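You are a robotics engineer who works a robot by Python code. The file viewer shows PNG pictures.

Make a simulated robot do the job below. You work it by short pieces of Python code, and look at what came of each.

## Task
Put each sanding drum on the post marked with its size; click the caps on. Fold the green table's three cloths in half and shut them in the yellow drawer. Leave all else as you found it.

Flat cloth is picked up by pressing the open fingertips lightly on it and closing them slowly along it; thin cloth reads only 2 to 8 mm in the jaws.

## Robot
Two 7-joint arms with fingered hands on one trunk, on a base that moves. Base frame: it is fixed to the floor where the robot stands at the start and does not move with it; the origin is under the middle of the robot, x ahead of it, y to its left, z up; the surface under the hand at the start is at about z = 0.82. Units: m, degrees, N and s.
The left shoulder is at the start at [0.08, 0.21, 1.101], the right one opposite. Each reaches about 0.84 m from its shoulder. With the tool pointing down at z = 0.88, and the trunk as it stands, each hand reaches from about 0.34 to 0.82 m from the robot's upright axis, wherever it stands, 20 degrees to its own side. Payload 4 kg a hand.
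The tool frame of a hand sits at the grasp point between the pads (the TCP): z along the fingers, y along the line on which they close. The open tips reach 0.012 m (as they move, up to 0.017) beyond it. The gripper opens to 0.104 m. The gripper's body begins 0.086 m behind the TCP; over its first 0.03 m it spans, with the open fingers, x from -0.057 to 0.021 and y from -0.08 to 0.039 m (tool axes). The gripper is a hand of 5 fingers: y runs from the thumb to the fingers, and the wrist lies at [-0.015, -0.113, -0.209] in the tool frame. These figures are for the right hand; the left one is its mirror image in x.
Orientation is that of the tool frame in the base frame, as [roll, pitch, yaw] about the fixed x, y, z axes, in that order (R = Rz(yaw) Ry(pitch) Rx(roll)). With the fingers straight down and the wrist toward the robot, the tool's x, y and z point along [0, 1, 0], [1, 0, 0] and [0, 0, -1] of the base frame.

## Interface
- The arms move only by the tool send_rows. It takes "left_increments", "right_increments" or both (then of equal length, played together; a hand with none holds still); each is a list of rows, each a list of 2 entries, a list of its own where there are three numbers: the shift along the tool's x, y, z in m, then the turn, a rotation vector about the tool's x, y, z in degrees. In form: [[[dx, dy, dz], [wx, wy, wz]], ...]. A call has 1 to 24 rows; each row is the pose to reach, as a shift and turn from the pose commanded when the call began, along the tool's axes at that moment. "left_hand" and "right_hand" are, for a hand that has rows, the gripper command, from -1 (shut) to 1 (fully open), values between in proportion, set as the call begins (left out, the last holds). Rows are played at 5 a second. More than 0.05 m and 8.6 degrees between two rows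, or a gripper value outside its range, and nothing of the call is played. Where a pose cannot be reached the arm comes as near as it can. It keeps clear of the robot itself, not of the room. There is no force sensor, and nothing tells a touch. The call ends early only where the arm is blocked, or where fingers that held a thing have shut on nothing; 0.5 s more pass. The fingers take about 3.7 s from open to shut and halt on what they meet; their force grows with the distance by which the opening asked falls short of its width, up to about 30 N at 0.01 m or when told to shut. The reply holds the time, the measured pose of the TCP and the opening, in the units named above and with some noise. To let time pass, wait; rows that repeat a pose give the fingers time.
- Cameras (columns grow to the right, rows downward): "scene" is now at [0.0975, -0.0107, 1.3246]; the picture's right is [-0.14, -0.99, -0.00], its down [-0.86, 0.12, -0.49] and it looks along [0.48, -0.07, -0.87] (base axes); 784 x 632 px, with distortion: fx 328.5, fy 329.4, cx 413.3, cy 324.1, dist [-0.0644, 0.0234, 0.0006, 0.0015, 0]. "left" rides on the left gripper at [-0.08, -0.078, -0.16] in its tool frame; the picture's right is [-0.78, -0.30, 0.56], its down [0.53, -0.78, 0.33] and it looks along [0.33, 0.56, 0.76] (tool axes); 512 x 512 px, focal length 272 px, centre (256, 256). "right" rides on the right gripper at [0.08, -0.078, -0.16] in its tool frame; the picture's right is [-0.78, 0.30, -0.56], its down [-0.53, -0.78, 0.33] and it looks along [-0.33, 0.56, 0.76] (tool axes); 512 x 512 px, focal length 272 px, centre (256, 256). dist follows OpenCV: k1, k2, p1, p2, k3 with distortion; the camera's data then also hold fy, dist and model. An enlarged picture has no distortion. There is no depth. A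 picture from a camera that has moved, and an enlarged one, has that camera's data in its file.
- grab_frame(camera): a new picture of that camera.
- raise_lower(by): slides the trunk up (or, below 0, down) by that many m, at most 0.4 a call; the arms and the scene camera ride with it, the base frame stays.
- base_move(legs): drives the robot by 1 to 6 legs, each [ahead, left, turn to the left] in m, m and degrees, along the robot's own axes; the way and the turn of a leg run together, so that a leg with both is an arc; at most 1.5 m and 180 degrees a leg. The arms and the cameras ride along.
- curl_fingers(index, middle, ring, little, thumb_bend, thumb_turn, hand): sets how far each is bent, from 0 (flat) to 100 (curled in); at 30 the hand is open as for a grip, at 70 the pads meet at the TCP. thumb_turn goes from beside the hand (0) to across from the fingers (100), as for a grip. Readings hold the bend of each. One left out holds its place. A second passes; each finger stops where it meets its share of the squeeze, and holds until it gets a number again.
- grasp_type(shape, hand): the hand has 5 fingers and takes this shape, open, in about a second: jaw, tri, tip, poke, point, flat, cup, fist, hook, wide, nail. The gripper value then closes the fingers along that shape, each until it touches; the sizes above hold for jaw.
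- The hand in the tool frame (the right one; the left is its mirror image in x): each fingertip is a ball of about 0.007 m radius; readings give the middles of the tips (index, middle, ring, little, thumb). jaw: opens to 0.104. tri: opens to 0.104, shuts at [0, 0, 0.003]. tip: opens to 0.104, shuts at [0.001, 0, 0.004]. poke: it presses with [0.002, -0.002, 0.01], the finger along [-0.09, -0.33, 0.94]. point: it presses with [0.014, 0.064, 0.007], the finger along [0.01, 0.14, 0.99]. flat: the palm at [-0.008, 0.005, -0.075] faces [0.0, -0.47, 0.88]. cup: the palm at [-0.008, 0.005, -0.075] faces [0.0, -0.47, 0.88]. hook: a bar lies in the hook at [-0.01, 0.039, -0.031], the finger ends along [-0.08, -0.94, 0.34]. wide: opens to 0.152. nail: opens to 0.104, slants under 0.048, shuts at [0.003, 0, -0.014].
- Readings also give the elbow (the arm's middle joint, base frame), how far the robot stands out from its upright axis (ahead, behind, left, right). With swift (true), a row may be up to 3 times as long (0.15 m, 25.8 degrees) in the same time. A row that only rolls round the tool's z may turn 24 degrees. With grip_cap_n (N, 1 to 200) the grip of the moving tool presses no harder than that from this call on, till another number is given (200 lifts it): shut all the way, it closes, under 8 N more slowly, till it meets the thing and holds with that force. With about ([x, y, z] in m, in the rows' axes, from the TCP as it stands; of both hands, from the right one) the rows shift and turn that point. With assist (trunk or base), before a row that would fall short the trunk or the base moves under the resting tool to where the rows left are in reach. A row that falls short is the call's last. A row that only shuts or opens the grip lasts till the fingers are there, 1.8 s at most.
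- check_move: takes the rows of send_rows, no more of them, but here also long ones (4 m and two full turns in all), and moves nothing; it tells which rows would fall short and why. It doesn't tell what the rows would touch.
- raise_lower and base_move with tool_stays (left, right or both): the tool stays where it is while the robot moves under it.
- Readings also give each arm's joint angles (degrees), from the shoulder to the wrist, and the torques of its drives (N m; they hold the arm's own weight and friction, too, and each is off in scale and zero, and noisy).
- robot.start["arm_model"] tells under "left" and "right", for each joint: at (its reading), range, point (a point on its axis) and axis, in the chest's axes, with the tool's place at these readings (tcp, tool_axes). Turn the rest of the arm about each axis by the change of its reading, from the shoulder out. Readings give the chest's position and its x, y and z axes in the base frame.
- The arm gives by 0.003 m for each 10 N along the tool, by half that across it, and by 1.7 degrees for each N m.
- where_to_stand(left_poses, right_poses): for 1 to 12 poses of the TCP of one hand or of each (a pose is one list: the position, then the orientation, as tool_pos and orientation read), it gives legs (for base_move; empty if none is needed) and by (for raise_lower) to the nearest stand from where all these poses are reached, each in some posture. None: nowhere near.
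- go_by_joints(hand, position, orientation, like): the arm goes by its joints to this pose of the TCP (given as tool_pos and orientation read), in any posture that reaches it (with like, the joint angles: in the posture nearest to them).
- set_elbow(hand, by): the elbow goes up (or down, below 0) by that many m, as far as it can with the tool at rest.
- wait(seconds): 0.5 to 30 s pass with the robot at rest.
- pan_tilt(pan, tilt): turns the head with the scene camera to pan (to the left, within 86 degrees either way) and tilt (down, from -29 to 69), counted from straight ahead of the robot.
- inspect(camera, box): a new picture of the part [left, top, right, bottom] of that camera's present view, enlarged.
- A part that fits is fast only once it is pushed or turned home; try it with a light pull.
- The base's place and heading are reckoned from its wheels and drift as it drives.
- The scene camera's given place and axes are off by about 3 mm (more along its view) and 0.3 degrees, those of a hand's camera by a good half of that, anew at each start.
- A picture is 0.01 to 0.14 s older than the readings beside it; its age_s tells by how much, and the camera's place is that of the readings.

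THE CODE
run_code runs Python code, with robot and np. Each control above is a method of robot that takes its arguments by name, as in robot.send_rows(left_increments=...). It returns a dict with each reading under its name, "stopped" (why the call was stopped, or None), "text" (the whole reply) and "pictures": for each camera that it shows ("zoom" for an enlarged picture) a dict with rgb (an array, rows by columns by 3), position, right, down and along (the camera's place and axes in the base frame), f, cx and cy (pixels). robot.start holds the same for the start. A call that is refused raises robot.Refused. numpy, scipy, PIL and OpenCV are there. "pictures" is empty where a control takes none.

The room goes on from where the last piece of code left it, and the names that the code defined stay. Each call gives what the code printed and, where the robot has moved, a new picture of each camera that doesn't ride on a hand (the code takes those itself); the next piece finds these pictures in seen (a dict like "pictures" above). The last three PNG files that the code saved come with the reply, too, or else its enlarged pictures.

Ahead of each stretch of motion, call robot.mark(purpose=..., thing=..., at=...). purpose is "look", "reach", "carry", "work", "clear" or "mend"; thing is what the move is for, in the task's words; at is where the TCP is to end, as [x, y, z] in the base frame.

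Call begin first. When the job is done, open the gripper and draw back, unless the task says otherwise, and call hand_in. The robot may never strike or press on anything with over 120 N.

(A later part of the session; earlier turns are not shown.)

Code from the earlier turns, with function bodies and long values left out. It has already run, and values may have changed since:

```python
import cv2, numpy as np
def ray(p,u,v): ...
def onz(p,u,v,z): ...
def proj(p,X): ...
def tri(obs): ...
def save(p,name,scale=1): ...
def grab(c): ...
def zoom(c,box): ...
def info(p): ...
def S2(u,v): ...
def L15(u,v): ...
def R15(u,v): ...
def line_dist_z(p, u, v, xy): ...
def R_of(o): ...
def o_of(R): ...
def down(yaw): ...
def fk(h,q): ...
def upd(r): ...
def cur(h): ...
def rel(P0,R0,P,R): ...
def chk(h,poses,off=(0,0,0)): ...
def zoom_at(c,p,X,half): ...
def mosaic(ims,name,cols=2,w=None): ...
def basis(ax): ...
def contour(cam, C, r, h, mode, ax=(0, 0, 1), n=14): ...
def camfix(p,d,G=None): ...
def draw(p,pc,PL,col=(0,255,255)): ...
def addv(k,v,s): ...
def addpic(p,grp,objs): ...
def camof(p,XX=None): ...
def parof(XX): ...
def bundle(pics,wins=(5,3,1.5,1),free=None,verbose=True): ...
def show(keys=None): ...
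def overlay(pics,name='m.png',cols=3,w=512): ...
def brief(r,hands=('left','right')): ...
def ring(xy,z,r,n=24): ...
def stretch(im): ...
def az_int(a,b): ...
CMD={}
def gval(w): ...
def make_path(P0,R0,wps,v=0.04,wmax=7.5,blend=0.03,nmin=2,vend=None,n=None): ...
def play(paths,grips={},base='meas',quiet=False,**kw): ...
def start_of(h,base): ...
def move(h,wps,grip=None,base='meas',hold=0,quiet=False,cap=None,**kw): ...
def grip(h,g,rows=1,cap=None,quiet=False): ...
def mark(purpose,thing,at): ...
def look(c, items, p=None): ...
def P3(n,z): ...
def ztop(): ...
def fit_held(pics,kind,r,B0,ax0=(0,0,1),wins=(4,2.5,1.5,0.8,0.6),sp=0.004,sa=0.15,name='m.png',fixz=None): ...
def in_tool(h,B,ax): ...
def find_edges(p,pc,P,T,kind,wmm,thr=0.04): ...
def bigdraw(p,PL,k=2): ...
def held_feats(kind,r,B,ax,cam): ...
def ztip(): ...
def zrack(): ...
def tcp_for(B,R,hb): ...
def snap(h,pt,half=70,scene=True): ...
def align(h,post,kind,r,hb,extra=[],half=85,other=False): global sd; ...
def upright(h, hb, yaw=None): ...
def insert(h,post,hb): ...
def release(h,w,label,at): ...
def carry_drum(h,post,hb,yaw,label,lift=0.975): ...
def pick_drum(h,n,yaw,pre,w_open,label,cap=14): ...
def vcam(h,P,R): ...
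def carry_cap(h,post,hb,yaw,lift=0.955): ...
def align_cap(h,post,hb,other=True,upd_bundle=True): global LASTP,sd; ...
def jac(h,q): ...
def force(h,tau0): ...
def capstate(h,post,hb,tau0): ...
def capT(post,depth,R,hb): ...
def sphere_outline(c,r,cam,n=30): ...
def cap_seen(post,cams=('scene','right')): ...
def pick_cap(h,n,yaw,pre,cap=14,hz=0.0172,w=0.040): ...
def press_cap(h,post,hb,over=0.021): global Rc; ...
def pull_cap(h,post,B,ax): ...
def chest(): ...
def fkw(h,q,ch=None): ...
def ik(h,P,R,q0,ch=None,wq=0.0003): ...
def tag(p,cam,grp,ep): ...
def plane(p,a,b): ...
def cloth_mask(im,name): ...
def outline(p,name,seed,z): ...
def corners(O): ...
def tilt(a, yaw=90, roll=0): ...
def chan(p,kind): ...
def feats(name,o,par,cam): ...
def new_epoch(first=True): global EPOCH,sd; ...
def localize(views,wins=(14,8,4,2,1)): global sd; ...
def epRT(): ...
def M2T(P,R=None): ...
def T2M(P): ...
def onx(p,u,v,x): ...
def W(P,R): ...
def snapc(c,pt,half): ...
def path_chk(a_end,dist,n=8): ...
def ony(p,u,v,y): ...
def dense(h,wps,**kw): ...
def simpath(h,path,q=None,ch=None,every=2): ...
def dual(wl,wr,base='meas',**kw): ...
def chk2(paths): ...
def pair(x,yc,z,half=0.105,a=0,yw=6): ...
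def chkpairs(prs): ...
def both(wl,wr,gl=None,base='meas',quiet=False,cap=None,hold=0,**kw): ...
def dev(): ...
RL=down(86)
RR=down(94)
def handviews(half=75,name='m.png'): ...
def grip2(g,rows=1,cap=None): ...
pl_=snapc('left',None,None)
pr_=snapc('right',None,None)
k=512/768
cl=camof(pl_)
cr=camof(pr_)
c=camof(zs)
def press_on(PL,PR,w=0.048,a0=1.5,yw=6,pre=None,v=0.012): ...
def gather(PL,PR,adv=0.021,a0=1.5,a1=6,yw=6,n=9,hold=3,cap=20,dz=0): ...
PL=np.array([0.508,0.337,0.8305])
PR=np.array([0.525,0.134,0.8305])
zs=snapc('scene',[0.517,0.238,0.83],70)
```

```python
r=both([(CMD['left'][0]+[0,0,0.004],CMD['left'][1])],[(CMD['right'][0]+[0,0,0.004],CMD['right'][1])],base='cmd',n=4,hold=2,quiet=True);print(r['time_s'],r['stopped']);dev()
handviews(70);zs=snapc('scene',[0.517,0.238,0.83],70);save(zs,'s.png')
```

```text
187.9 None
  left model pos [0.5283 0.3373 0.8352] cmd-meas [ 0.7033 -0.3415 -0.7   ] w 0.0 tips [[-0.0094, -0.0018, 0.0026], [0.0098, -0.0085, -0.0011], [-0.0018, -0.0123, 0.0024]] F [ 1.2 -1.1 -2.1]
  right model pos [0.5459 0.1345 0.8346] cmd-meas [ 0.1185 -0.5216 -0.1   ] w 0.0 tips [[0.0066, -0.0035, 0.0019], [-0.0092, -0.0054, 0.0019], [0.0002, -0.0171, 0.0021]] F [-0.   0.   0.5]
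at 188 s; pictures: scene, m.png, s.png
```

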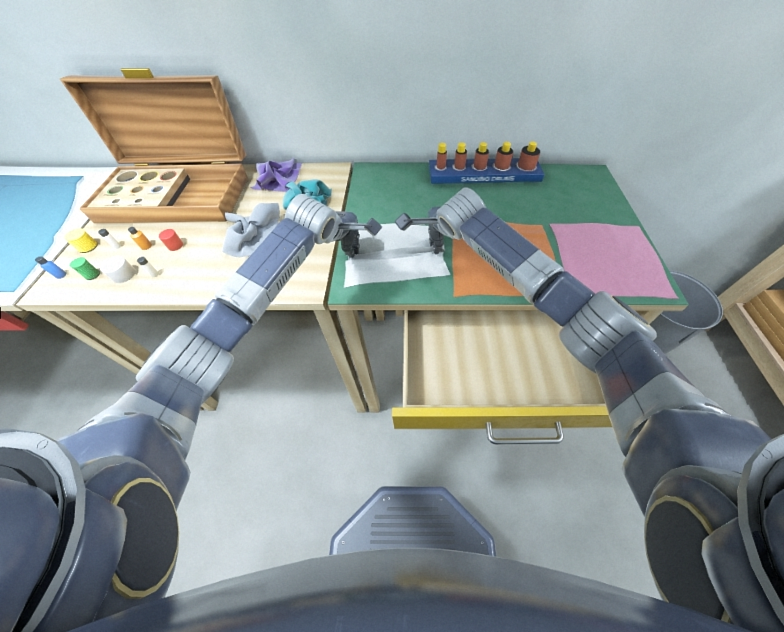

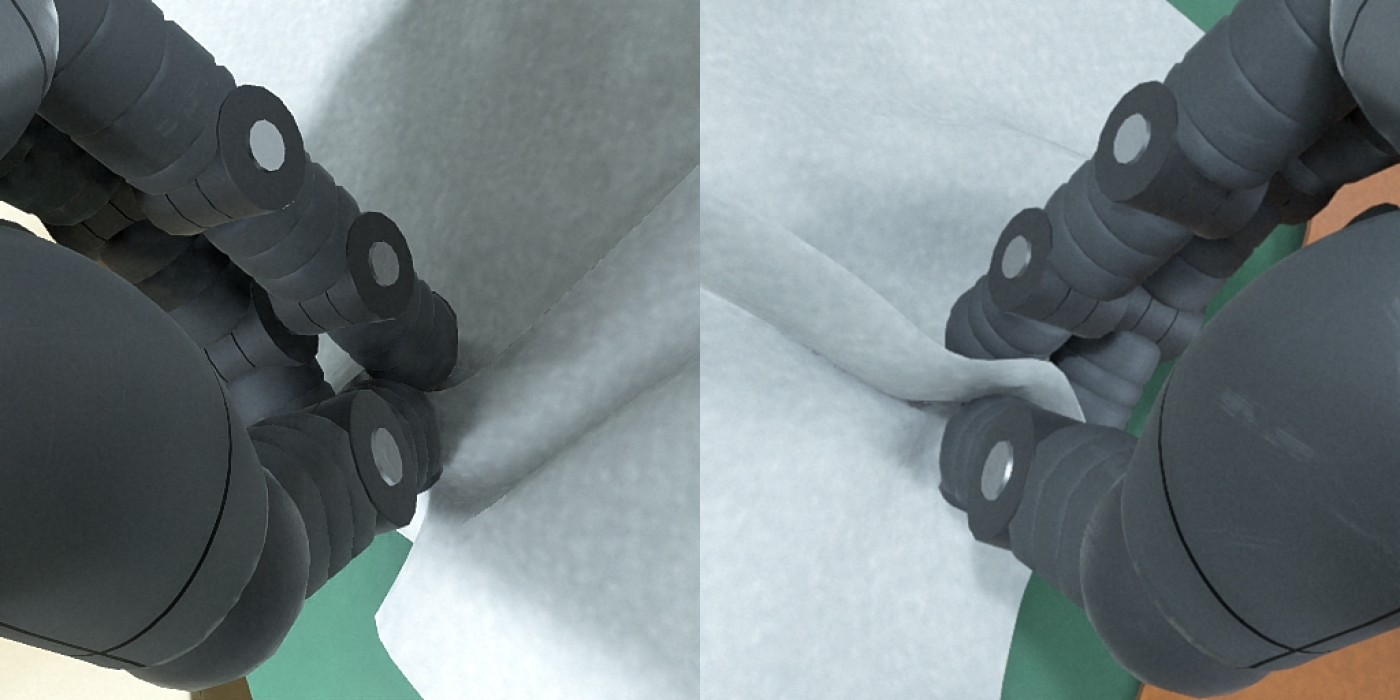

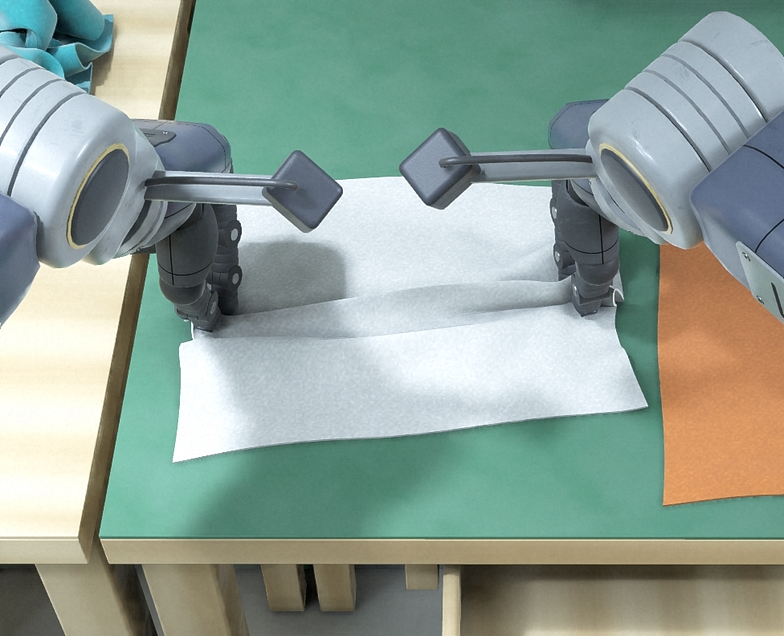

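```python
mark('work','white cloth',M2T([0.53,0.134,0.96]))
r=both([W([0.529,0.337,0.875],tilt(6,84))],[W([0.541,0.134,0.875],tilt(6,96))],v=0.012,quiet=True);print(r['time_s'],r['stopped']);dev()
handviews(140);zs=snapc('scene',[0.517,0.238,0.85],70);save(zs,'s.png')
```

```text
189.5 None
  left model pos [0.5297 0.3373 0.874 ] cmd-meas [-0.6967 -0.3415  1.    ] w 0.0 tips [[-0.0094, -0.0018, 0.0026], [0.0096, -0.0092, 0.0], [-0.0014, -0.0111, 0.0007]] F [ 1.4 -1.   0.1]
  right model pos [0.5417 0.134  0.8749] cmd-meas [-0.6814  0.0026  0.1   ] w 0.0 tips [[0.0066, -0.0035, 0.0019], [-0.0092, -0.0054, 0.0019], [0.0002, -0.0171, 0.0021]] F [2.  1.1 0.3]
at 190 s; pictures: scene, m.png, s.png
```

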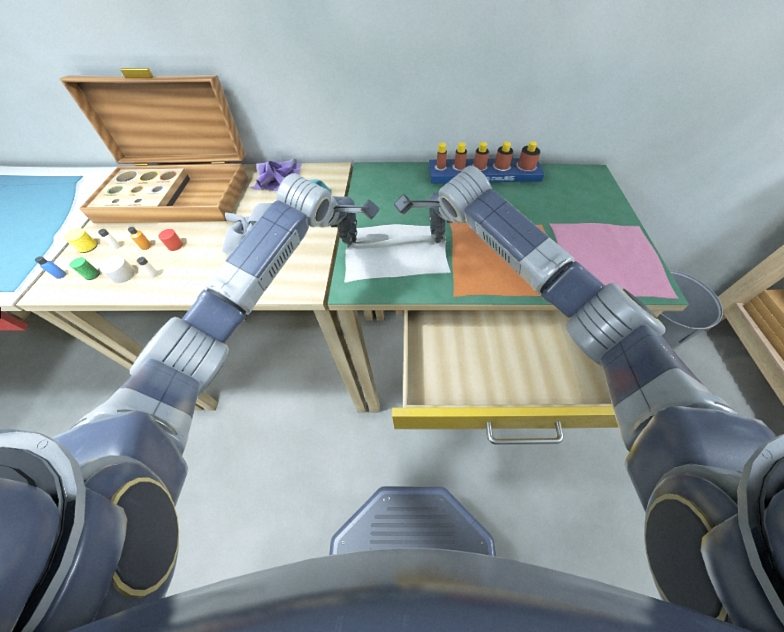

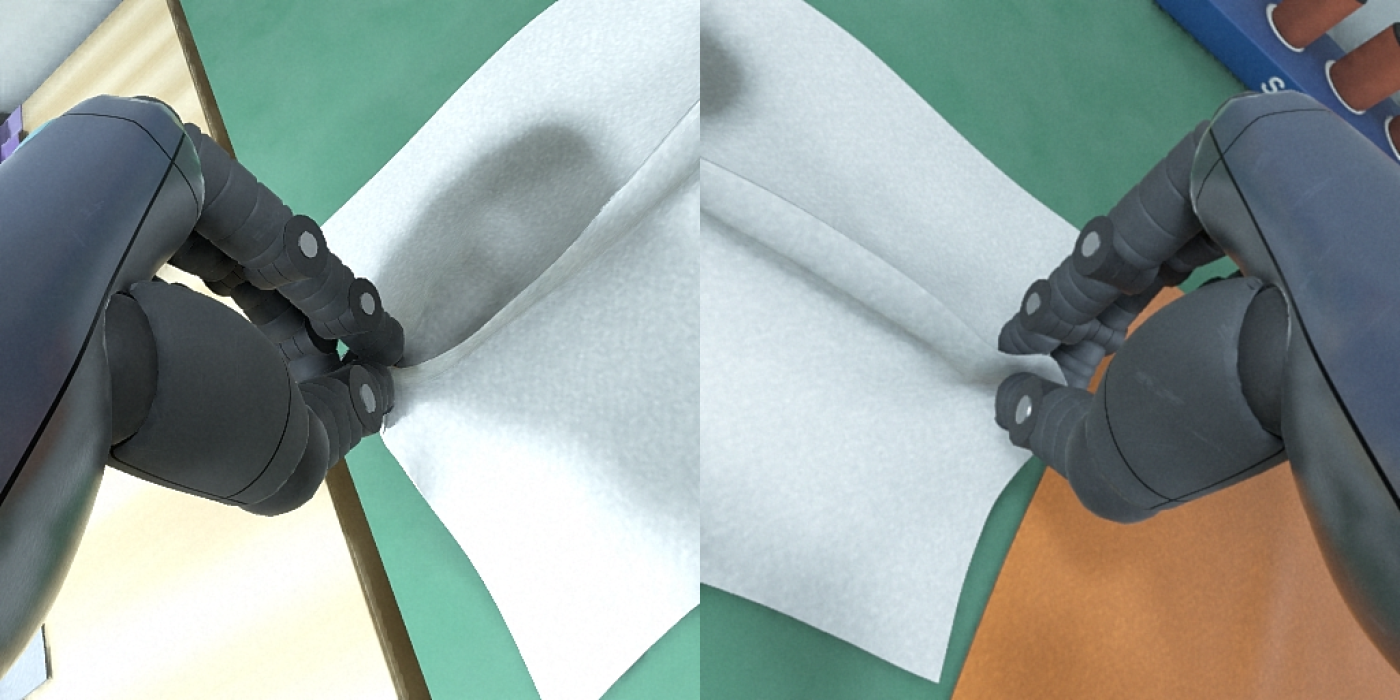

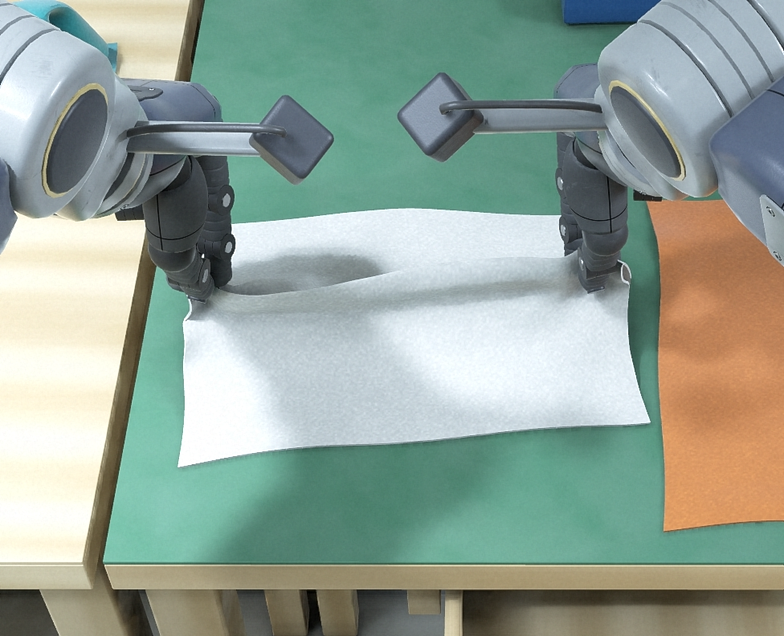

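```python
r=both([W([0.525,0.338,0.965],tilt(6,84))],[W([0.527,0.133,0.965],tilt(6,96))],v=0.02,quiet=True);print(r['time_s'],r['stopped']);dev()
pl_=snapc('left',None,None);pr_=snapc('right',None,None);zs=snapc('scene',[0.517,0.238,0.89],70);save(zs,'s.png')
mosaic([pl_,pr_],'m.png',2,768)
```

```text
191.5 None
  left model pos [0.5246 0.3376 0.9652] cmd-meas [ 0.4082  0.3779 -0.2   ] w 0.0 tips [[-0.0094, -0.0018, 0.0026], [0.0096, -0.0092, 0.0], [-0.0014, -0.0111, 0.0007]] F [ 4.6 -1.1 -1.6]
  right model pos [0.5269 0.1325 0.965 ] cmd-meas [0.1139 0.4706 0.    ] w 0.0 tips [[0.0066, -0.0035, 0.0019], [-0.0092, -0.0054, 0.0019], [0.0002, -0.0171, 0.0021]] F [2.  0.8 0.2]
at 193 s; pictures: scene, s.png, m.png
```

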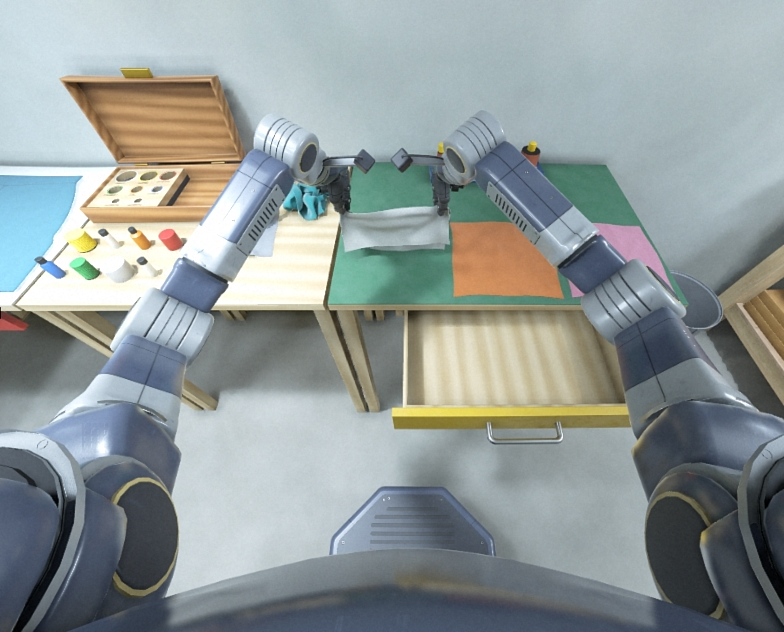

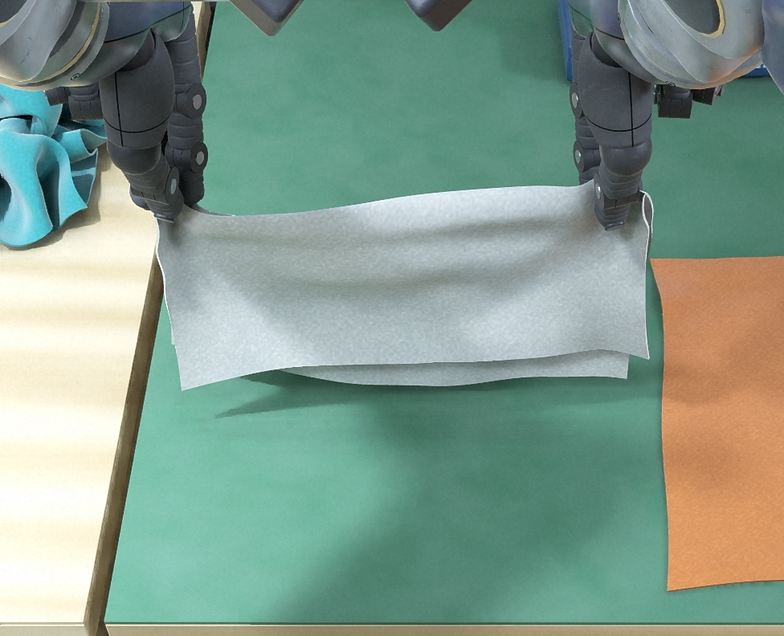

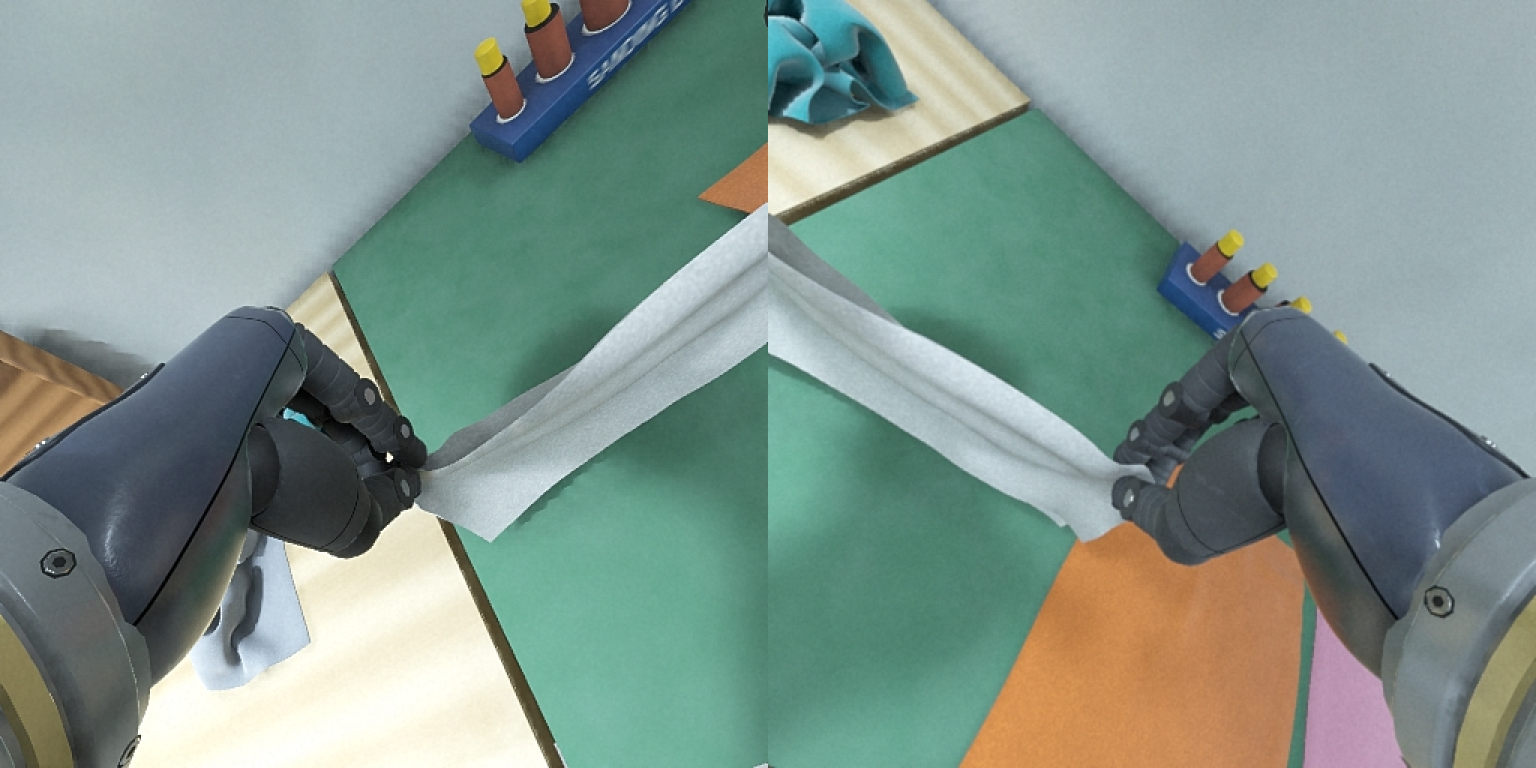

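```python
k=512/768;cl=camof(pl_);cr=camof(pr_);c=camof(zs)
print('near R',tri([(c,650,359),(cr,(1086-768)*k,541*k)]))
print('far R',tri([(c,627,378),(cr,(1062-768)*k,527*k)]))
print('near L',tri([(c,182,390),(cl,493*k,542*k)]))
print('far L',[onx(c,173,344,x) for x in (0.51,0.52,0.53)])
print('mid bottom',onx(c,420,364,0.51),onx(c,420,386,0.52),'top',onx(c,420,195,0.52),onx(c,620,186,0.52),onx(c,210,212,0.52))
zz=[snapc('scene',[0.52,0.34,0.9],53),snapc('left',[0.52,0.34,0.87],70)];mosaic(zz,'m.png',2,784)
```

```text
near R (array([0.5162, 0.1044, 0.8623]), [0.0009059041282514278, 0.0009059041282514026])
far R (array([0.5237, 0.1153, 0.841 ]), [0.00020237175872760794, 0.00020237175872747556])
near L (array([0.505 , 0.3504, 0.849 ]), [0.0016501356156010788, 0.0016501356156011237])
far L [array([0.51  , 0.3525, 0.8768]), array([0.52  , 0.3553, 0.8677]), array([0.53  , 0.3581, 0.8586])]
mid bottom [0.51   0.2259 0.8635] [0.52   0.227  0.8383] top [0.52   0.2226 0.9602] [0.52   0.1288 0.9655] [0.52   0.3231 0.9503]
at 193 s; pictures: m.png
```

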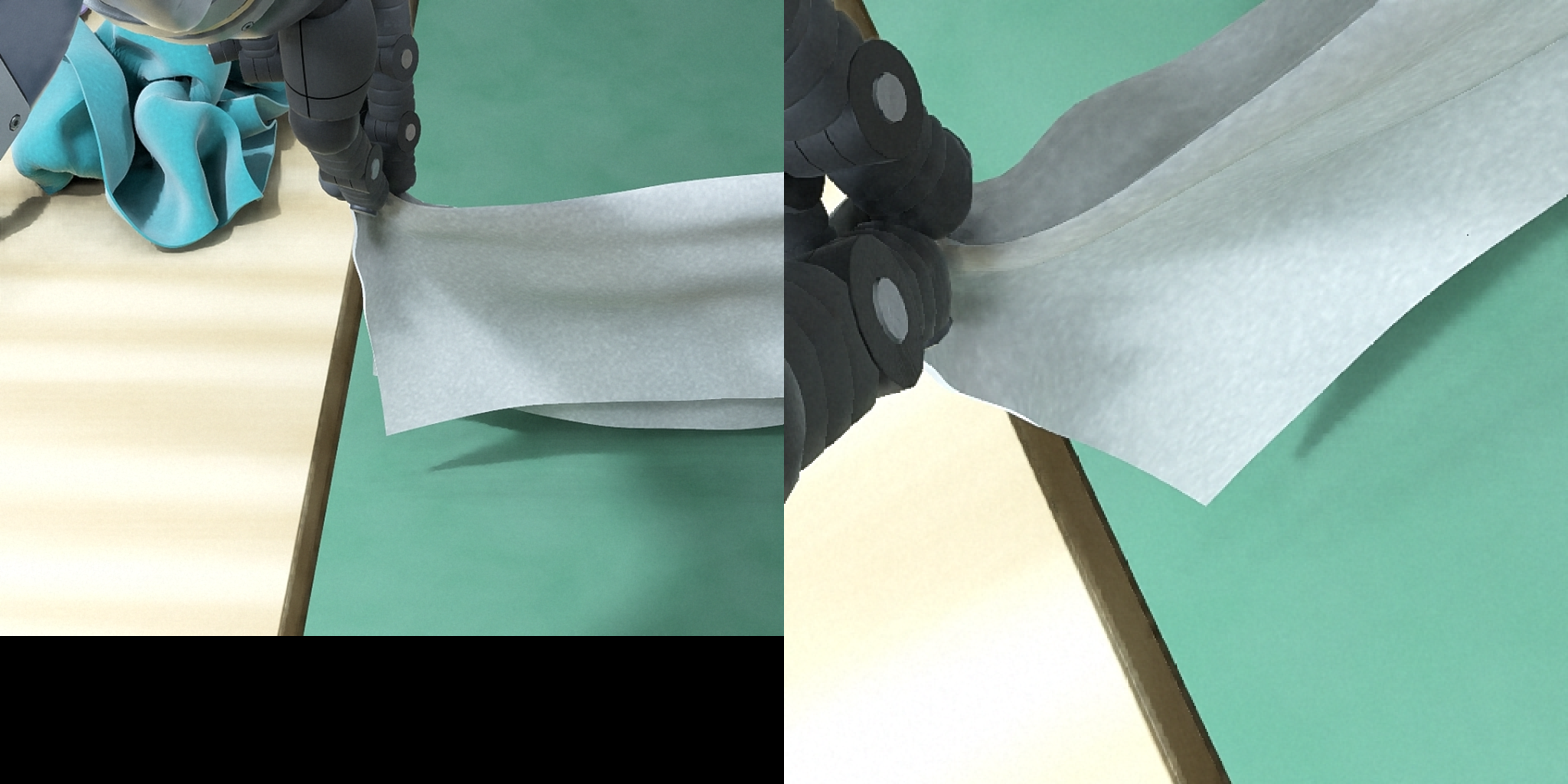

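```python
def pairs(lst,half,yw=6):
    wl=[W([x,yc+half,z],tilt(a,90-yw)) for x,yc,z,a in lst];wr=[W([x,yc-half,z],tilt(a,90+yw)) for x,yc,z,a in lst];return wl,wr
HALF=0.1025;YC=-0.03
wl,wr=pairs([(0.36,YC+0.03,0.965,6),(0.358,YC,0.858,6)],HALF)
pp=dual(wl,wr,v=0.03,blend=0.05);res=chk2(pp);print(len(pp['left']),res)
assert all('short' not in l for l in res)
mark('carry','white cloth',M2T([0.243,YC-HALF,0.739]))
r=play(pp);dev()
pl_=snapc('left',None,None);pr_=snapc('right',None,None);zs=snapc('scene',[0.33,YC,0.78],90);save(zs,'s.png')
mosaic([pl_,pr_],'m.png',2,768)
```

```text
16 ['every row is in reach']
t 197.2 stopped None
  left [0.3591, 0.0657, 0.8592] [174.0, 0.2, 83.8] w 0.0 elb [0.159, 0.384, 0.992] q [-7.2, 55.1, -67.9, 77.3, 10.8, -82.6, 67.1]
  right [0.3594, -0.1394, 0.858] [174.0, 0.3, 95.9] w 0.0 elb [-0.048, -0.209, 0.936] q [72.7, 40.3, -68.7, 98.9, 39.5, -67.4, 0.3]
  left model pos [0.3574 0.0723 0.8592] cmd-meas [ 0.6224  0.191  -1.2   ] w 0.0 tips [[-0.0094, -0.0018, 0.0026], [0.0096, -0.0092, 0.0], [-0.0014, -0.0111, 0.0007]] F [-1.2  0.4 -1.8]
  right model pos [ 0.3587 -0.1328  0.858 ] cmd-meas [-0.6719  0.2934  0.    ] w 0.0 tips [[0.0066, -0.0035, 0.0019], [-0.0092, -0.0054, 0.0019], [0.0002, -0.0171, 0.0021]] F [-3.1  4.5 -2.1]
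at 197 s; pictures: scene, s.png, m.png
```

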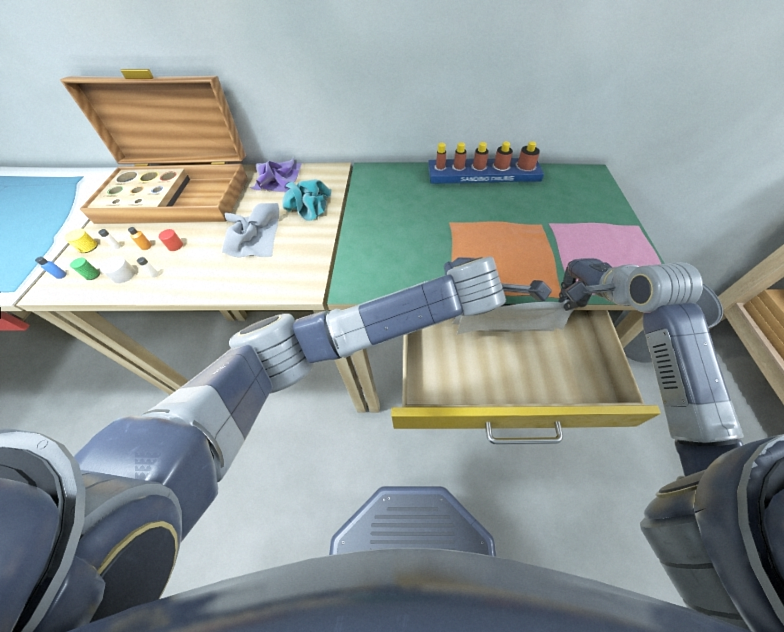

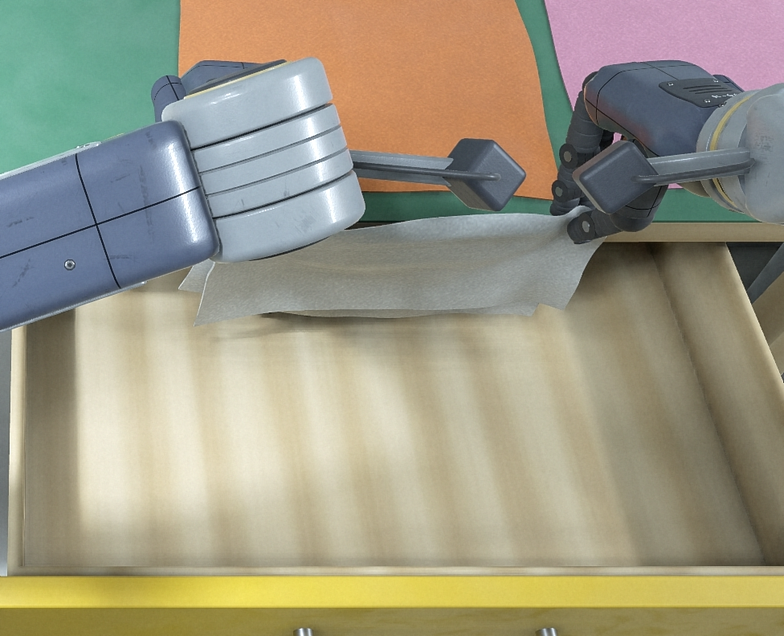

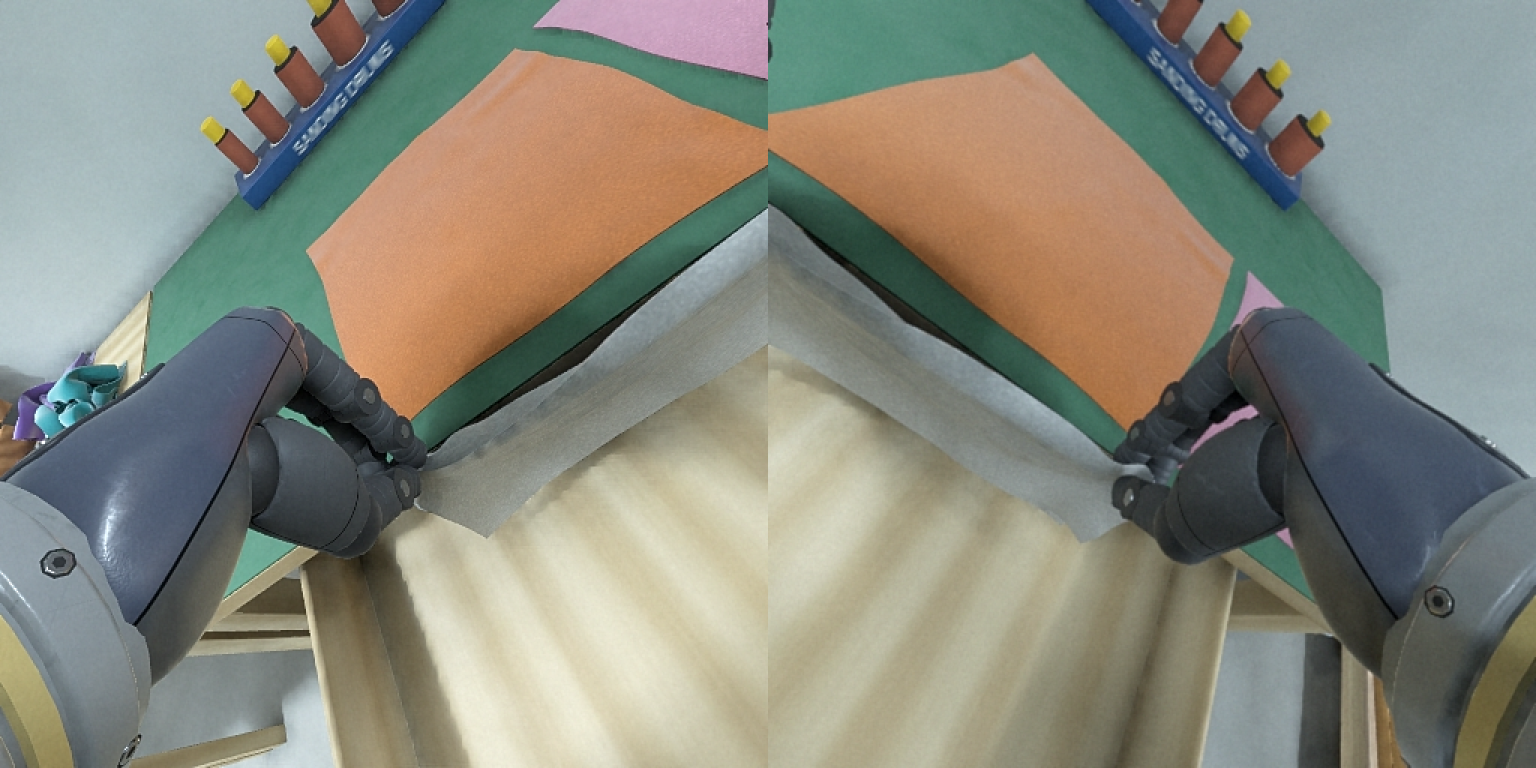

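```python
wl,wr=pairs([(0.322,YC,0.832,7),(0.287,YC,0.797,9),(0.255,YC,0.758,11),(0.242,YC,0.741,12)],HALF)
pp=dual(wl,wr,v=0.014,blend=0.02);res=chk2(pp);print(len(pp['left']),res)
assert all('short' not in l for l in res)
r=play(pp);dev()
pl_=snapc('left',None,None);pr_=snapc('right',None,None);zs=snapc('scene',[0.28,YC,0.76],90);save(zs,'s.png')
mosaic([pl_,pr_],'m.png',2,768)
```

```text
14 ['every row is in reach']
t 200.7 stopped None
  left [0.2434, 0.0674, 0.7408] [168.3, -0.1, 83.6] w 0.0 elb [0.09, 0.4, 0.924] q [-5.3, 35.3, -85.4, 82.7, -13.5, -81.4, 86.6]
  right [0.2428, -0.1377, 0.7409] [167.8, -0.1, 95.6] w 0.0 elb [-0.094, 0.068, 0.883] q [92.8, -14.7, -43.2, 104.6, 33.3, -68.4, -64.5]
  left model pos [0.2417 0.0734 0.7408] cmd-meas [ 0.3238 -0.9464  0.2   ] w 0.0 tips [[-0.0094, -0.0018, 0.0026], [0.0104, -0.0081, 0.0003], [-0.0014, -0.0111, 0.0007]] F [-8.3  6.1  0.8]
  right model pos [ 0.2421 -0.1317  0.7409] cmd-meas [-0.0705 -0.844   0.1   ] w 0.0 tips [[0.0066, -0.0035, 0.0019], [-0.0092, -0.0054, 0.0019], [0.0002, -0.0171, 0.0021]] F [-14.   21.3  15.3]
at 201 s; pictures: scene, s.png, m.png
```

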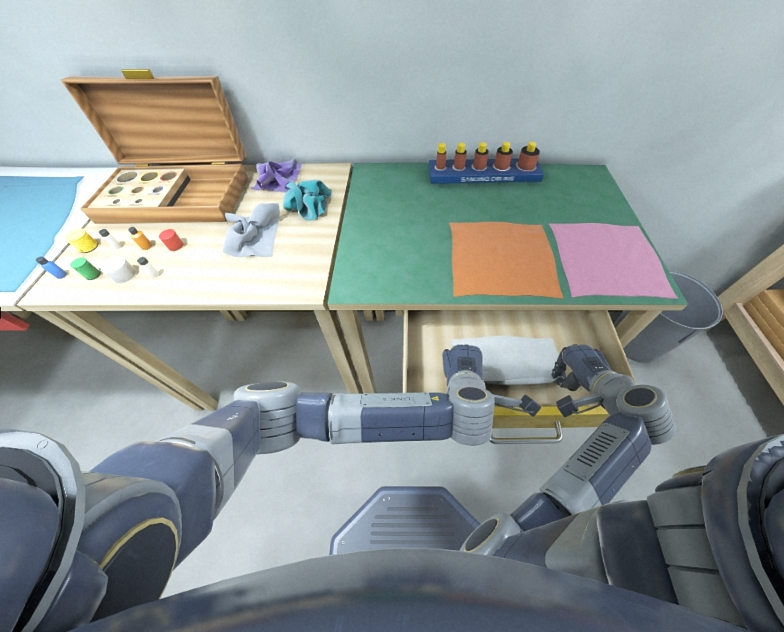

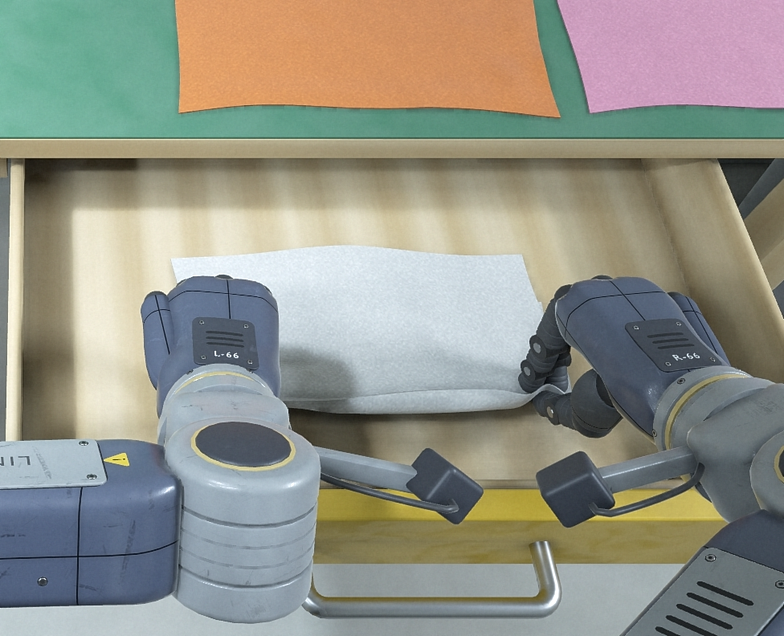

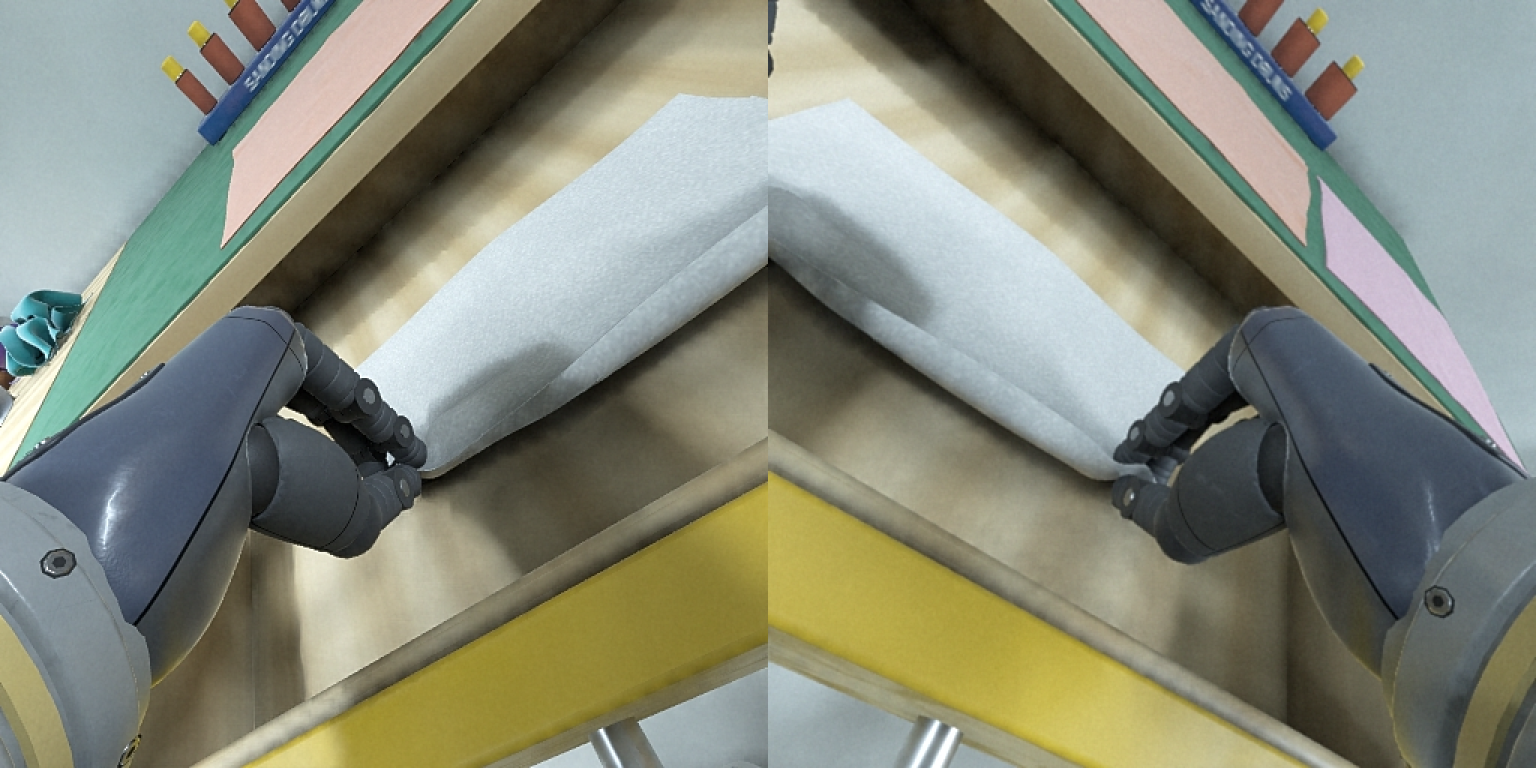

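```python
wl,wr=pairs([(0.216,YC,0.744,7)],HALF);wl2,wr2=pairs([(0.222,YC,0.80,4),(0.30,YC,0.89,0)],HALF+0.002)
pp=dual(wl,wr,n=6);print(chk2(pp))
print(chk2({'left':pp['left']+make_path(*wl[-1],wl2),'right':pp['right']+make_path(*wr[-1],wr2)}))
```

```text
['every row is in reach']
['every row is in reach']
at 201 s; pictures: scene
```

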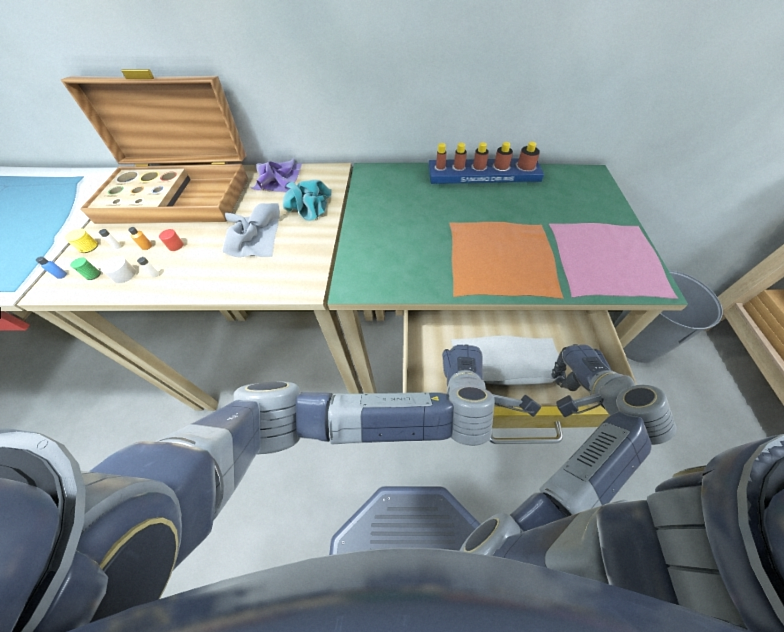

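```python
def let_go(yc,half,x1,z1,zup,label):
    wl,wr=pairs([(x1,yc,z1,7),(x1+0.006,yc,zup,4)],half)
    pp=dual(wl,wr,v=0.013,blend=0.008);pp={h:[cur(h)]*2+p for h,p in pp.items()}
    mark('clear',label,wr[-1][0])
    r=play(pp,{'left':gval(0.022),'right':gval(0.022)});return r
r=let_go(YC,HALF,0.214,0.744,0.81,'white cloth')
pl_=snapc('left',None,None);pr_=snapc('right',None,None);zs=snapc('scene',[0.28,YC,0.76],90);save(zs,'s.png')
mosaic([pl_,pr_],'m.png',2,768)
```

```text
t 204.2 stopped None
  left [0.2217, 0.0668, 0.8103] [175.5, 0.0, 83.7] w 0.0203 elb [0.109, 0.388, 0.939] q [-8.1, 40.4, -77.0, 93.3, -1.5, -94.4, 78.5]
  right [0.2207, -0.1384, 0.8102] [175.8, -0.1, 95.9] w 0.0237 elb [-0.103, 0.015, 0.872] q [84.5, -4.8, -43.9, 117.2, 26.1, -84.4, -43.5]
at 204 s; pictures: scene, s.png, m.png
```

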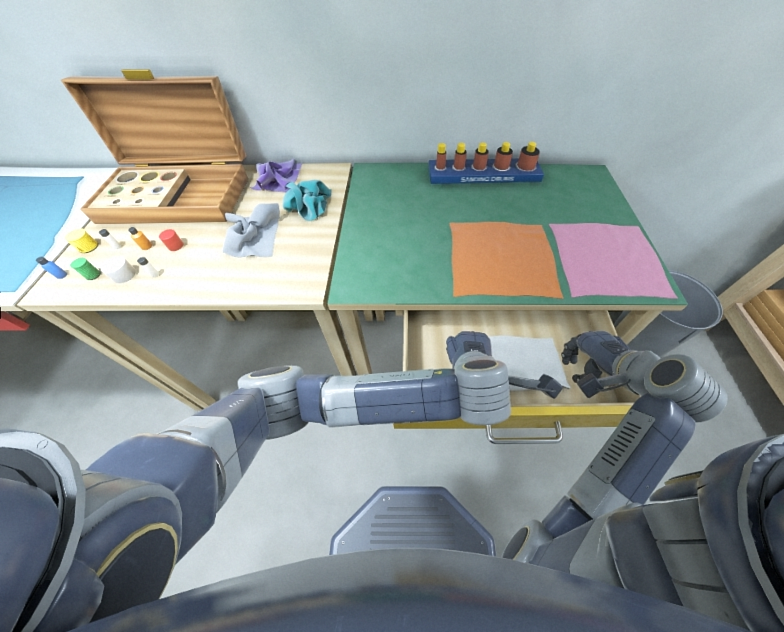

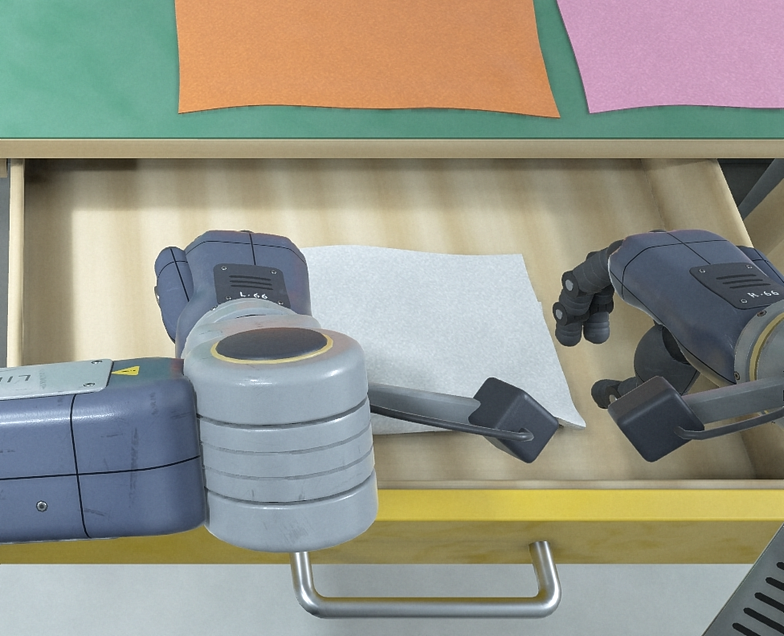

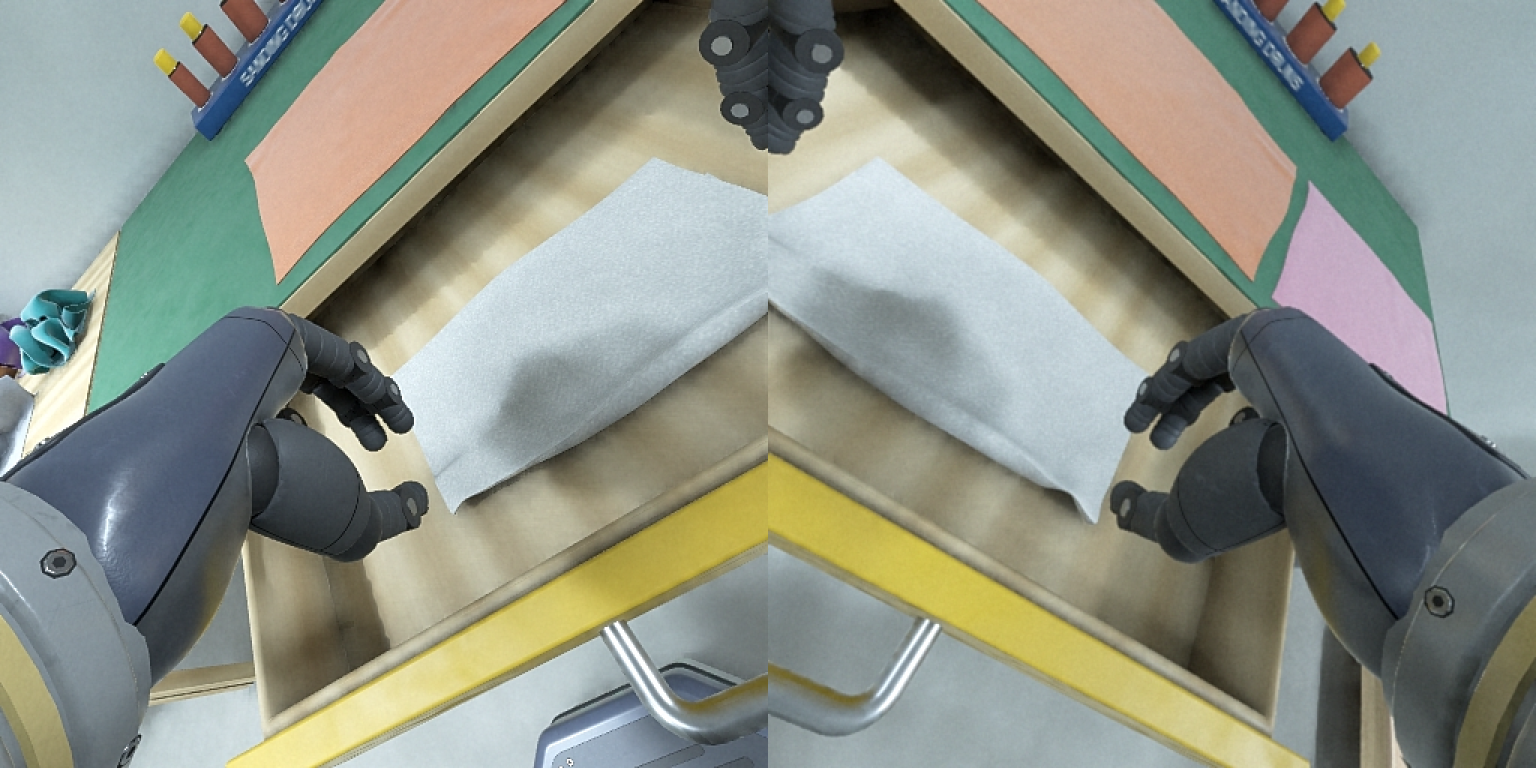

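```python
k=512/768;cl=camof(pl_);cr=camof(pr_);c=camof(zs)
print('top far R',tri([(c,523,254),(cl,654*k,157*k)]),'bottom R',tri([(c,541,302),(cl,708*k,173*k)]))
print('fold R',tri([(c,586,427),(cr,(1095-768)*k,523*k)]))
ZD=0.722
print('top far L',onz(cr,(878-768)*k,157*k,ZD),'fold L',onz(cl,452*k,514*k,ZD),'fold mid',onz(cl,650*k,400*k,ZD),'far mid',onz(cl,505*k,268*k,ZD))
zz=[snapc('right',[0.33,0.08,0.722],60),snapc('left',[0.26,0.09,0.722],70),snapc('left',[0.32,-0.15,0.722],50),snapc('scene',[0.28,-0.14,0.722],53)]
mosaic(zz,'m.png',2,700)
```

```text
top far R (array([ 0.3523, -0.1568,  0.7108]), [0.0007337916491719622, 0.0007337916491719471]) bottom R (array([ 0.3118, -0.1597,  0.7123]), [0.0013059979917932802, 0.0013059979917933889])
fold R (array([ 0.2085, -0.1507,  0.7403]), [0.00020163948779615166, 0.00020163948779605104])
top far L [0.3394 0.0951 0.722 ] fold L [0.2162 0.0905 0.722 ] fold mid [ 0.2086 -0.0385  0.722 ] far mid [ 0.3508 -0.0354  0.722 ]
at 204 s; pictures: m.png
```

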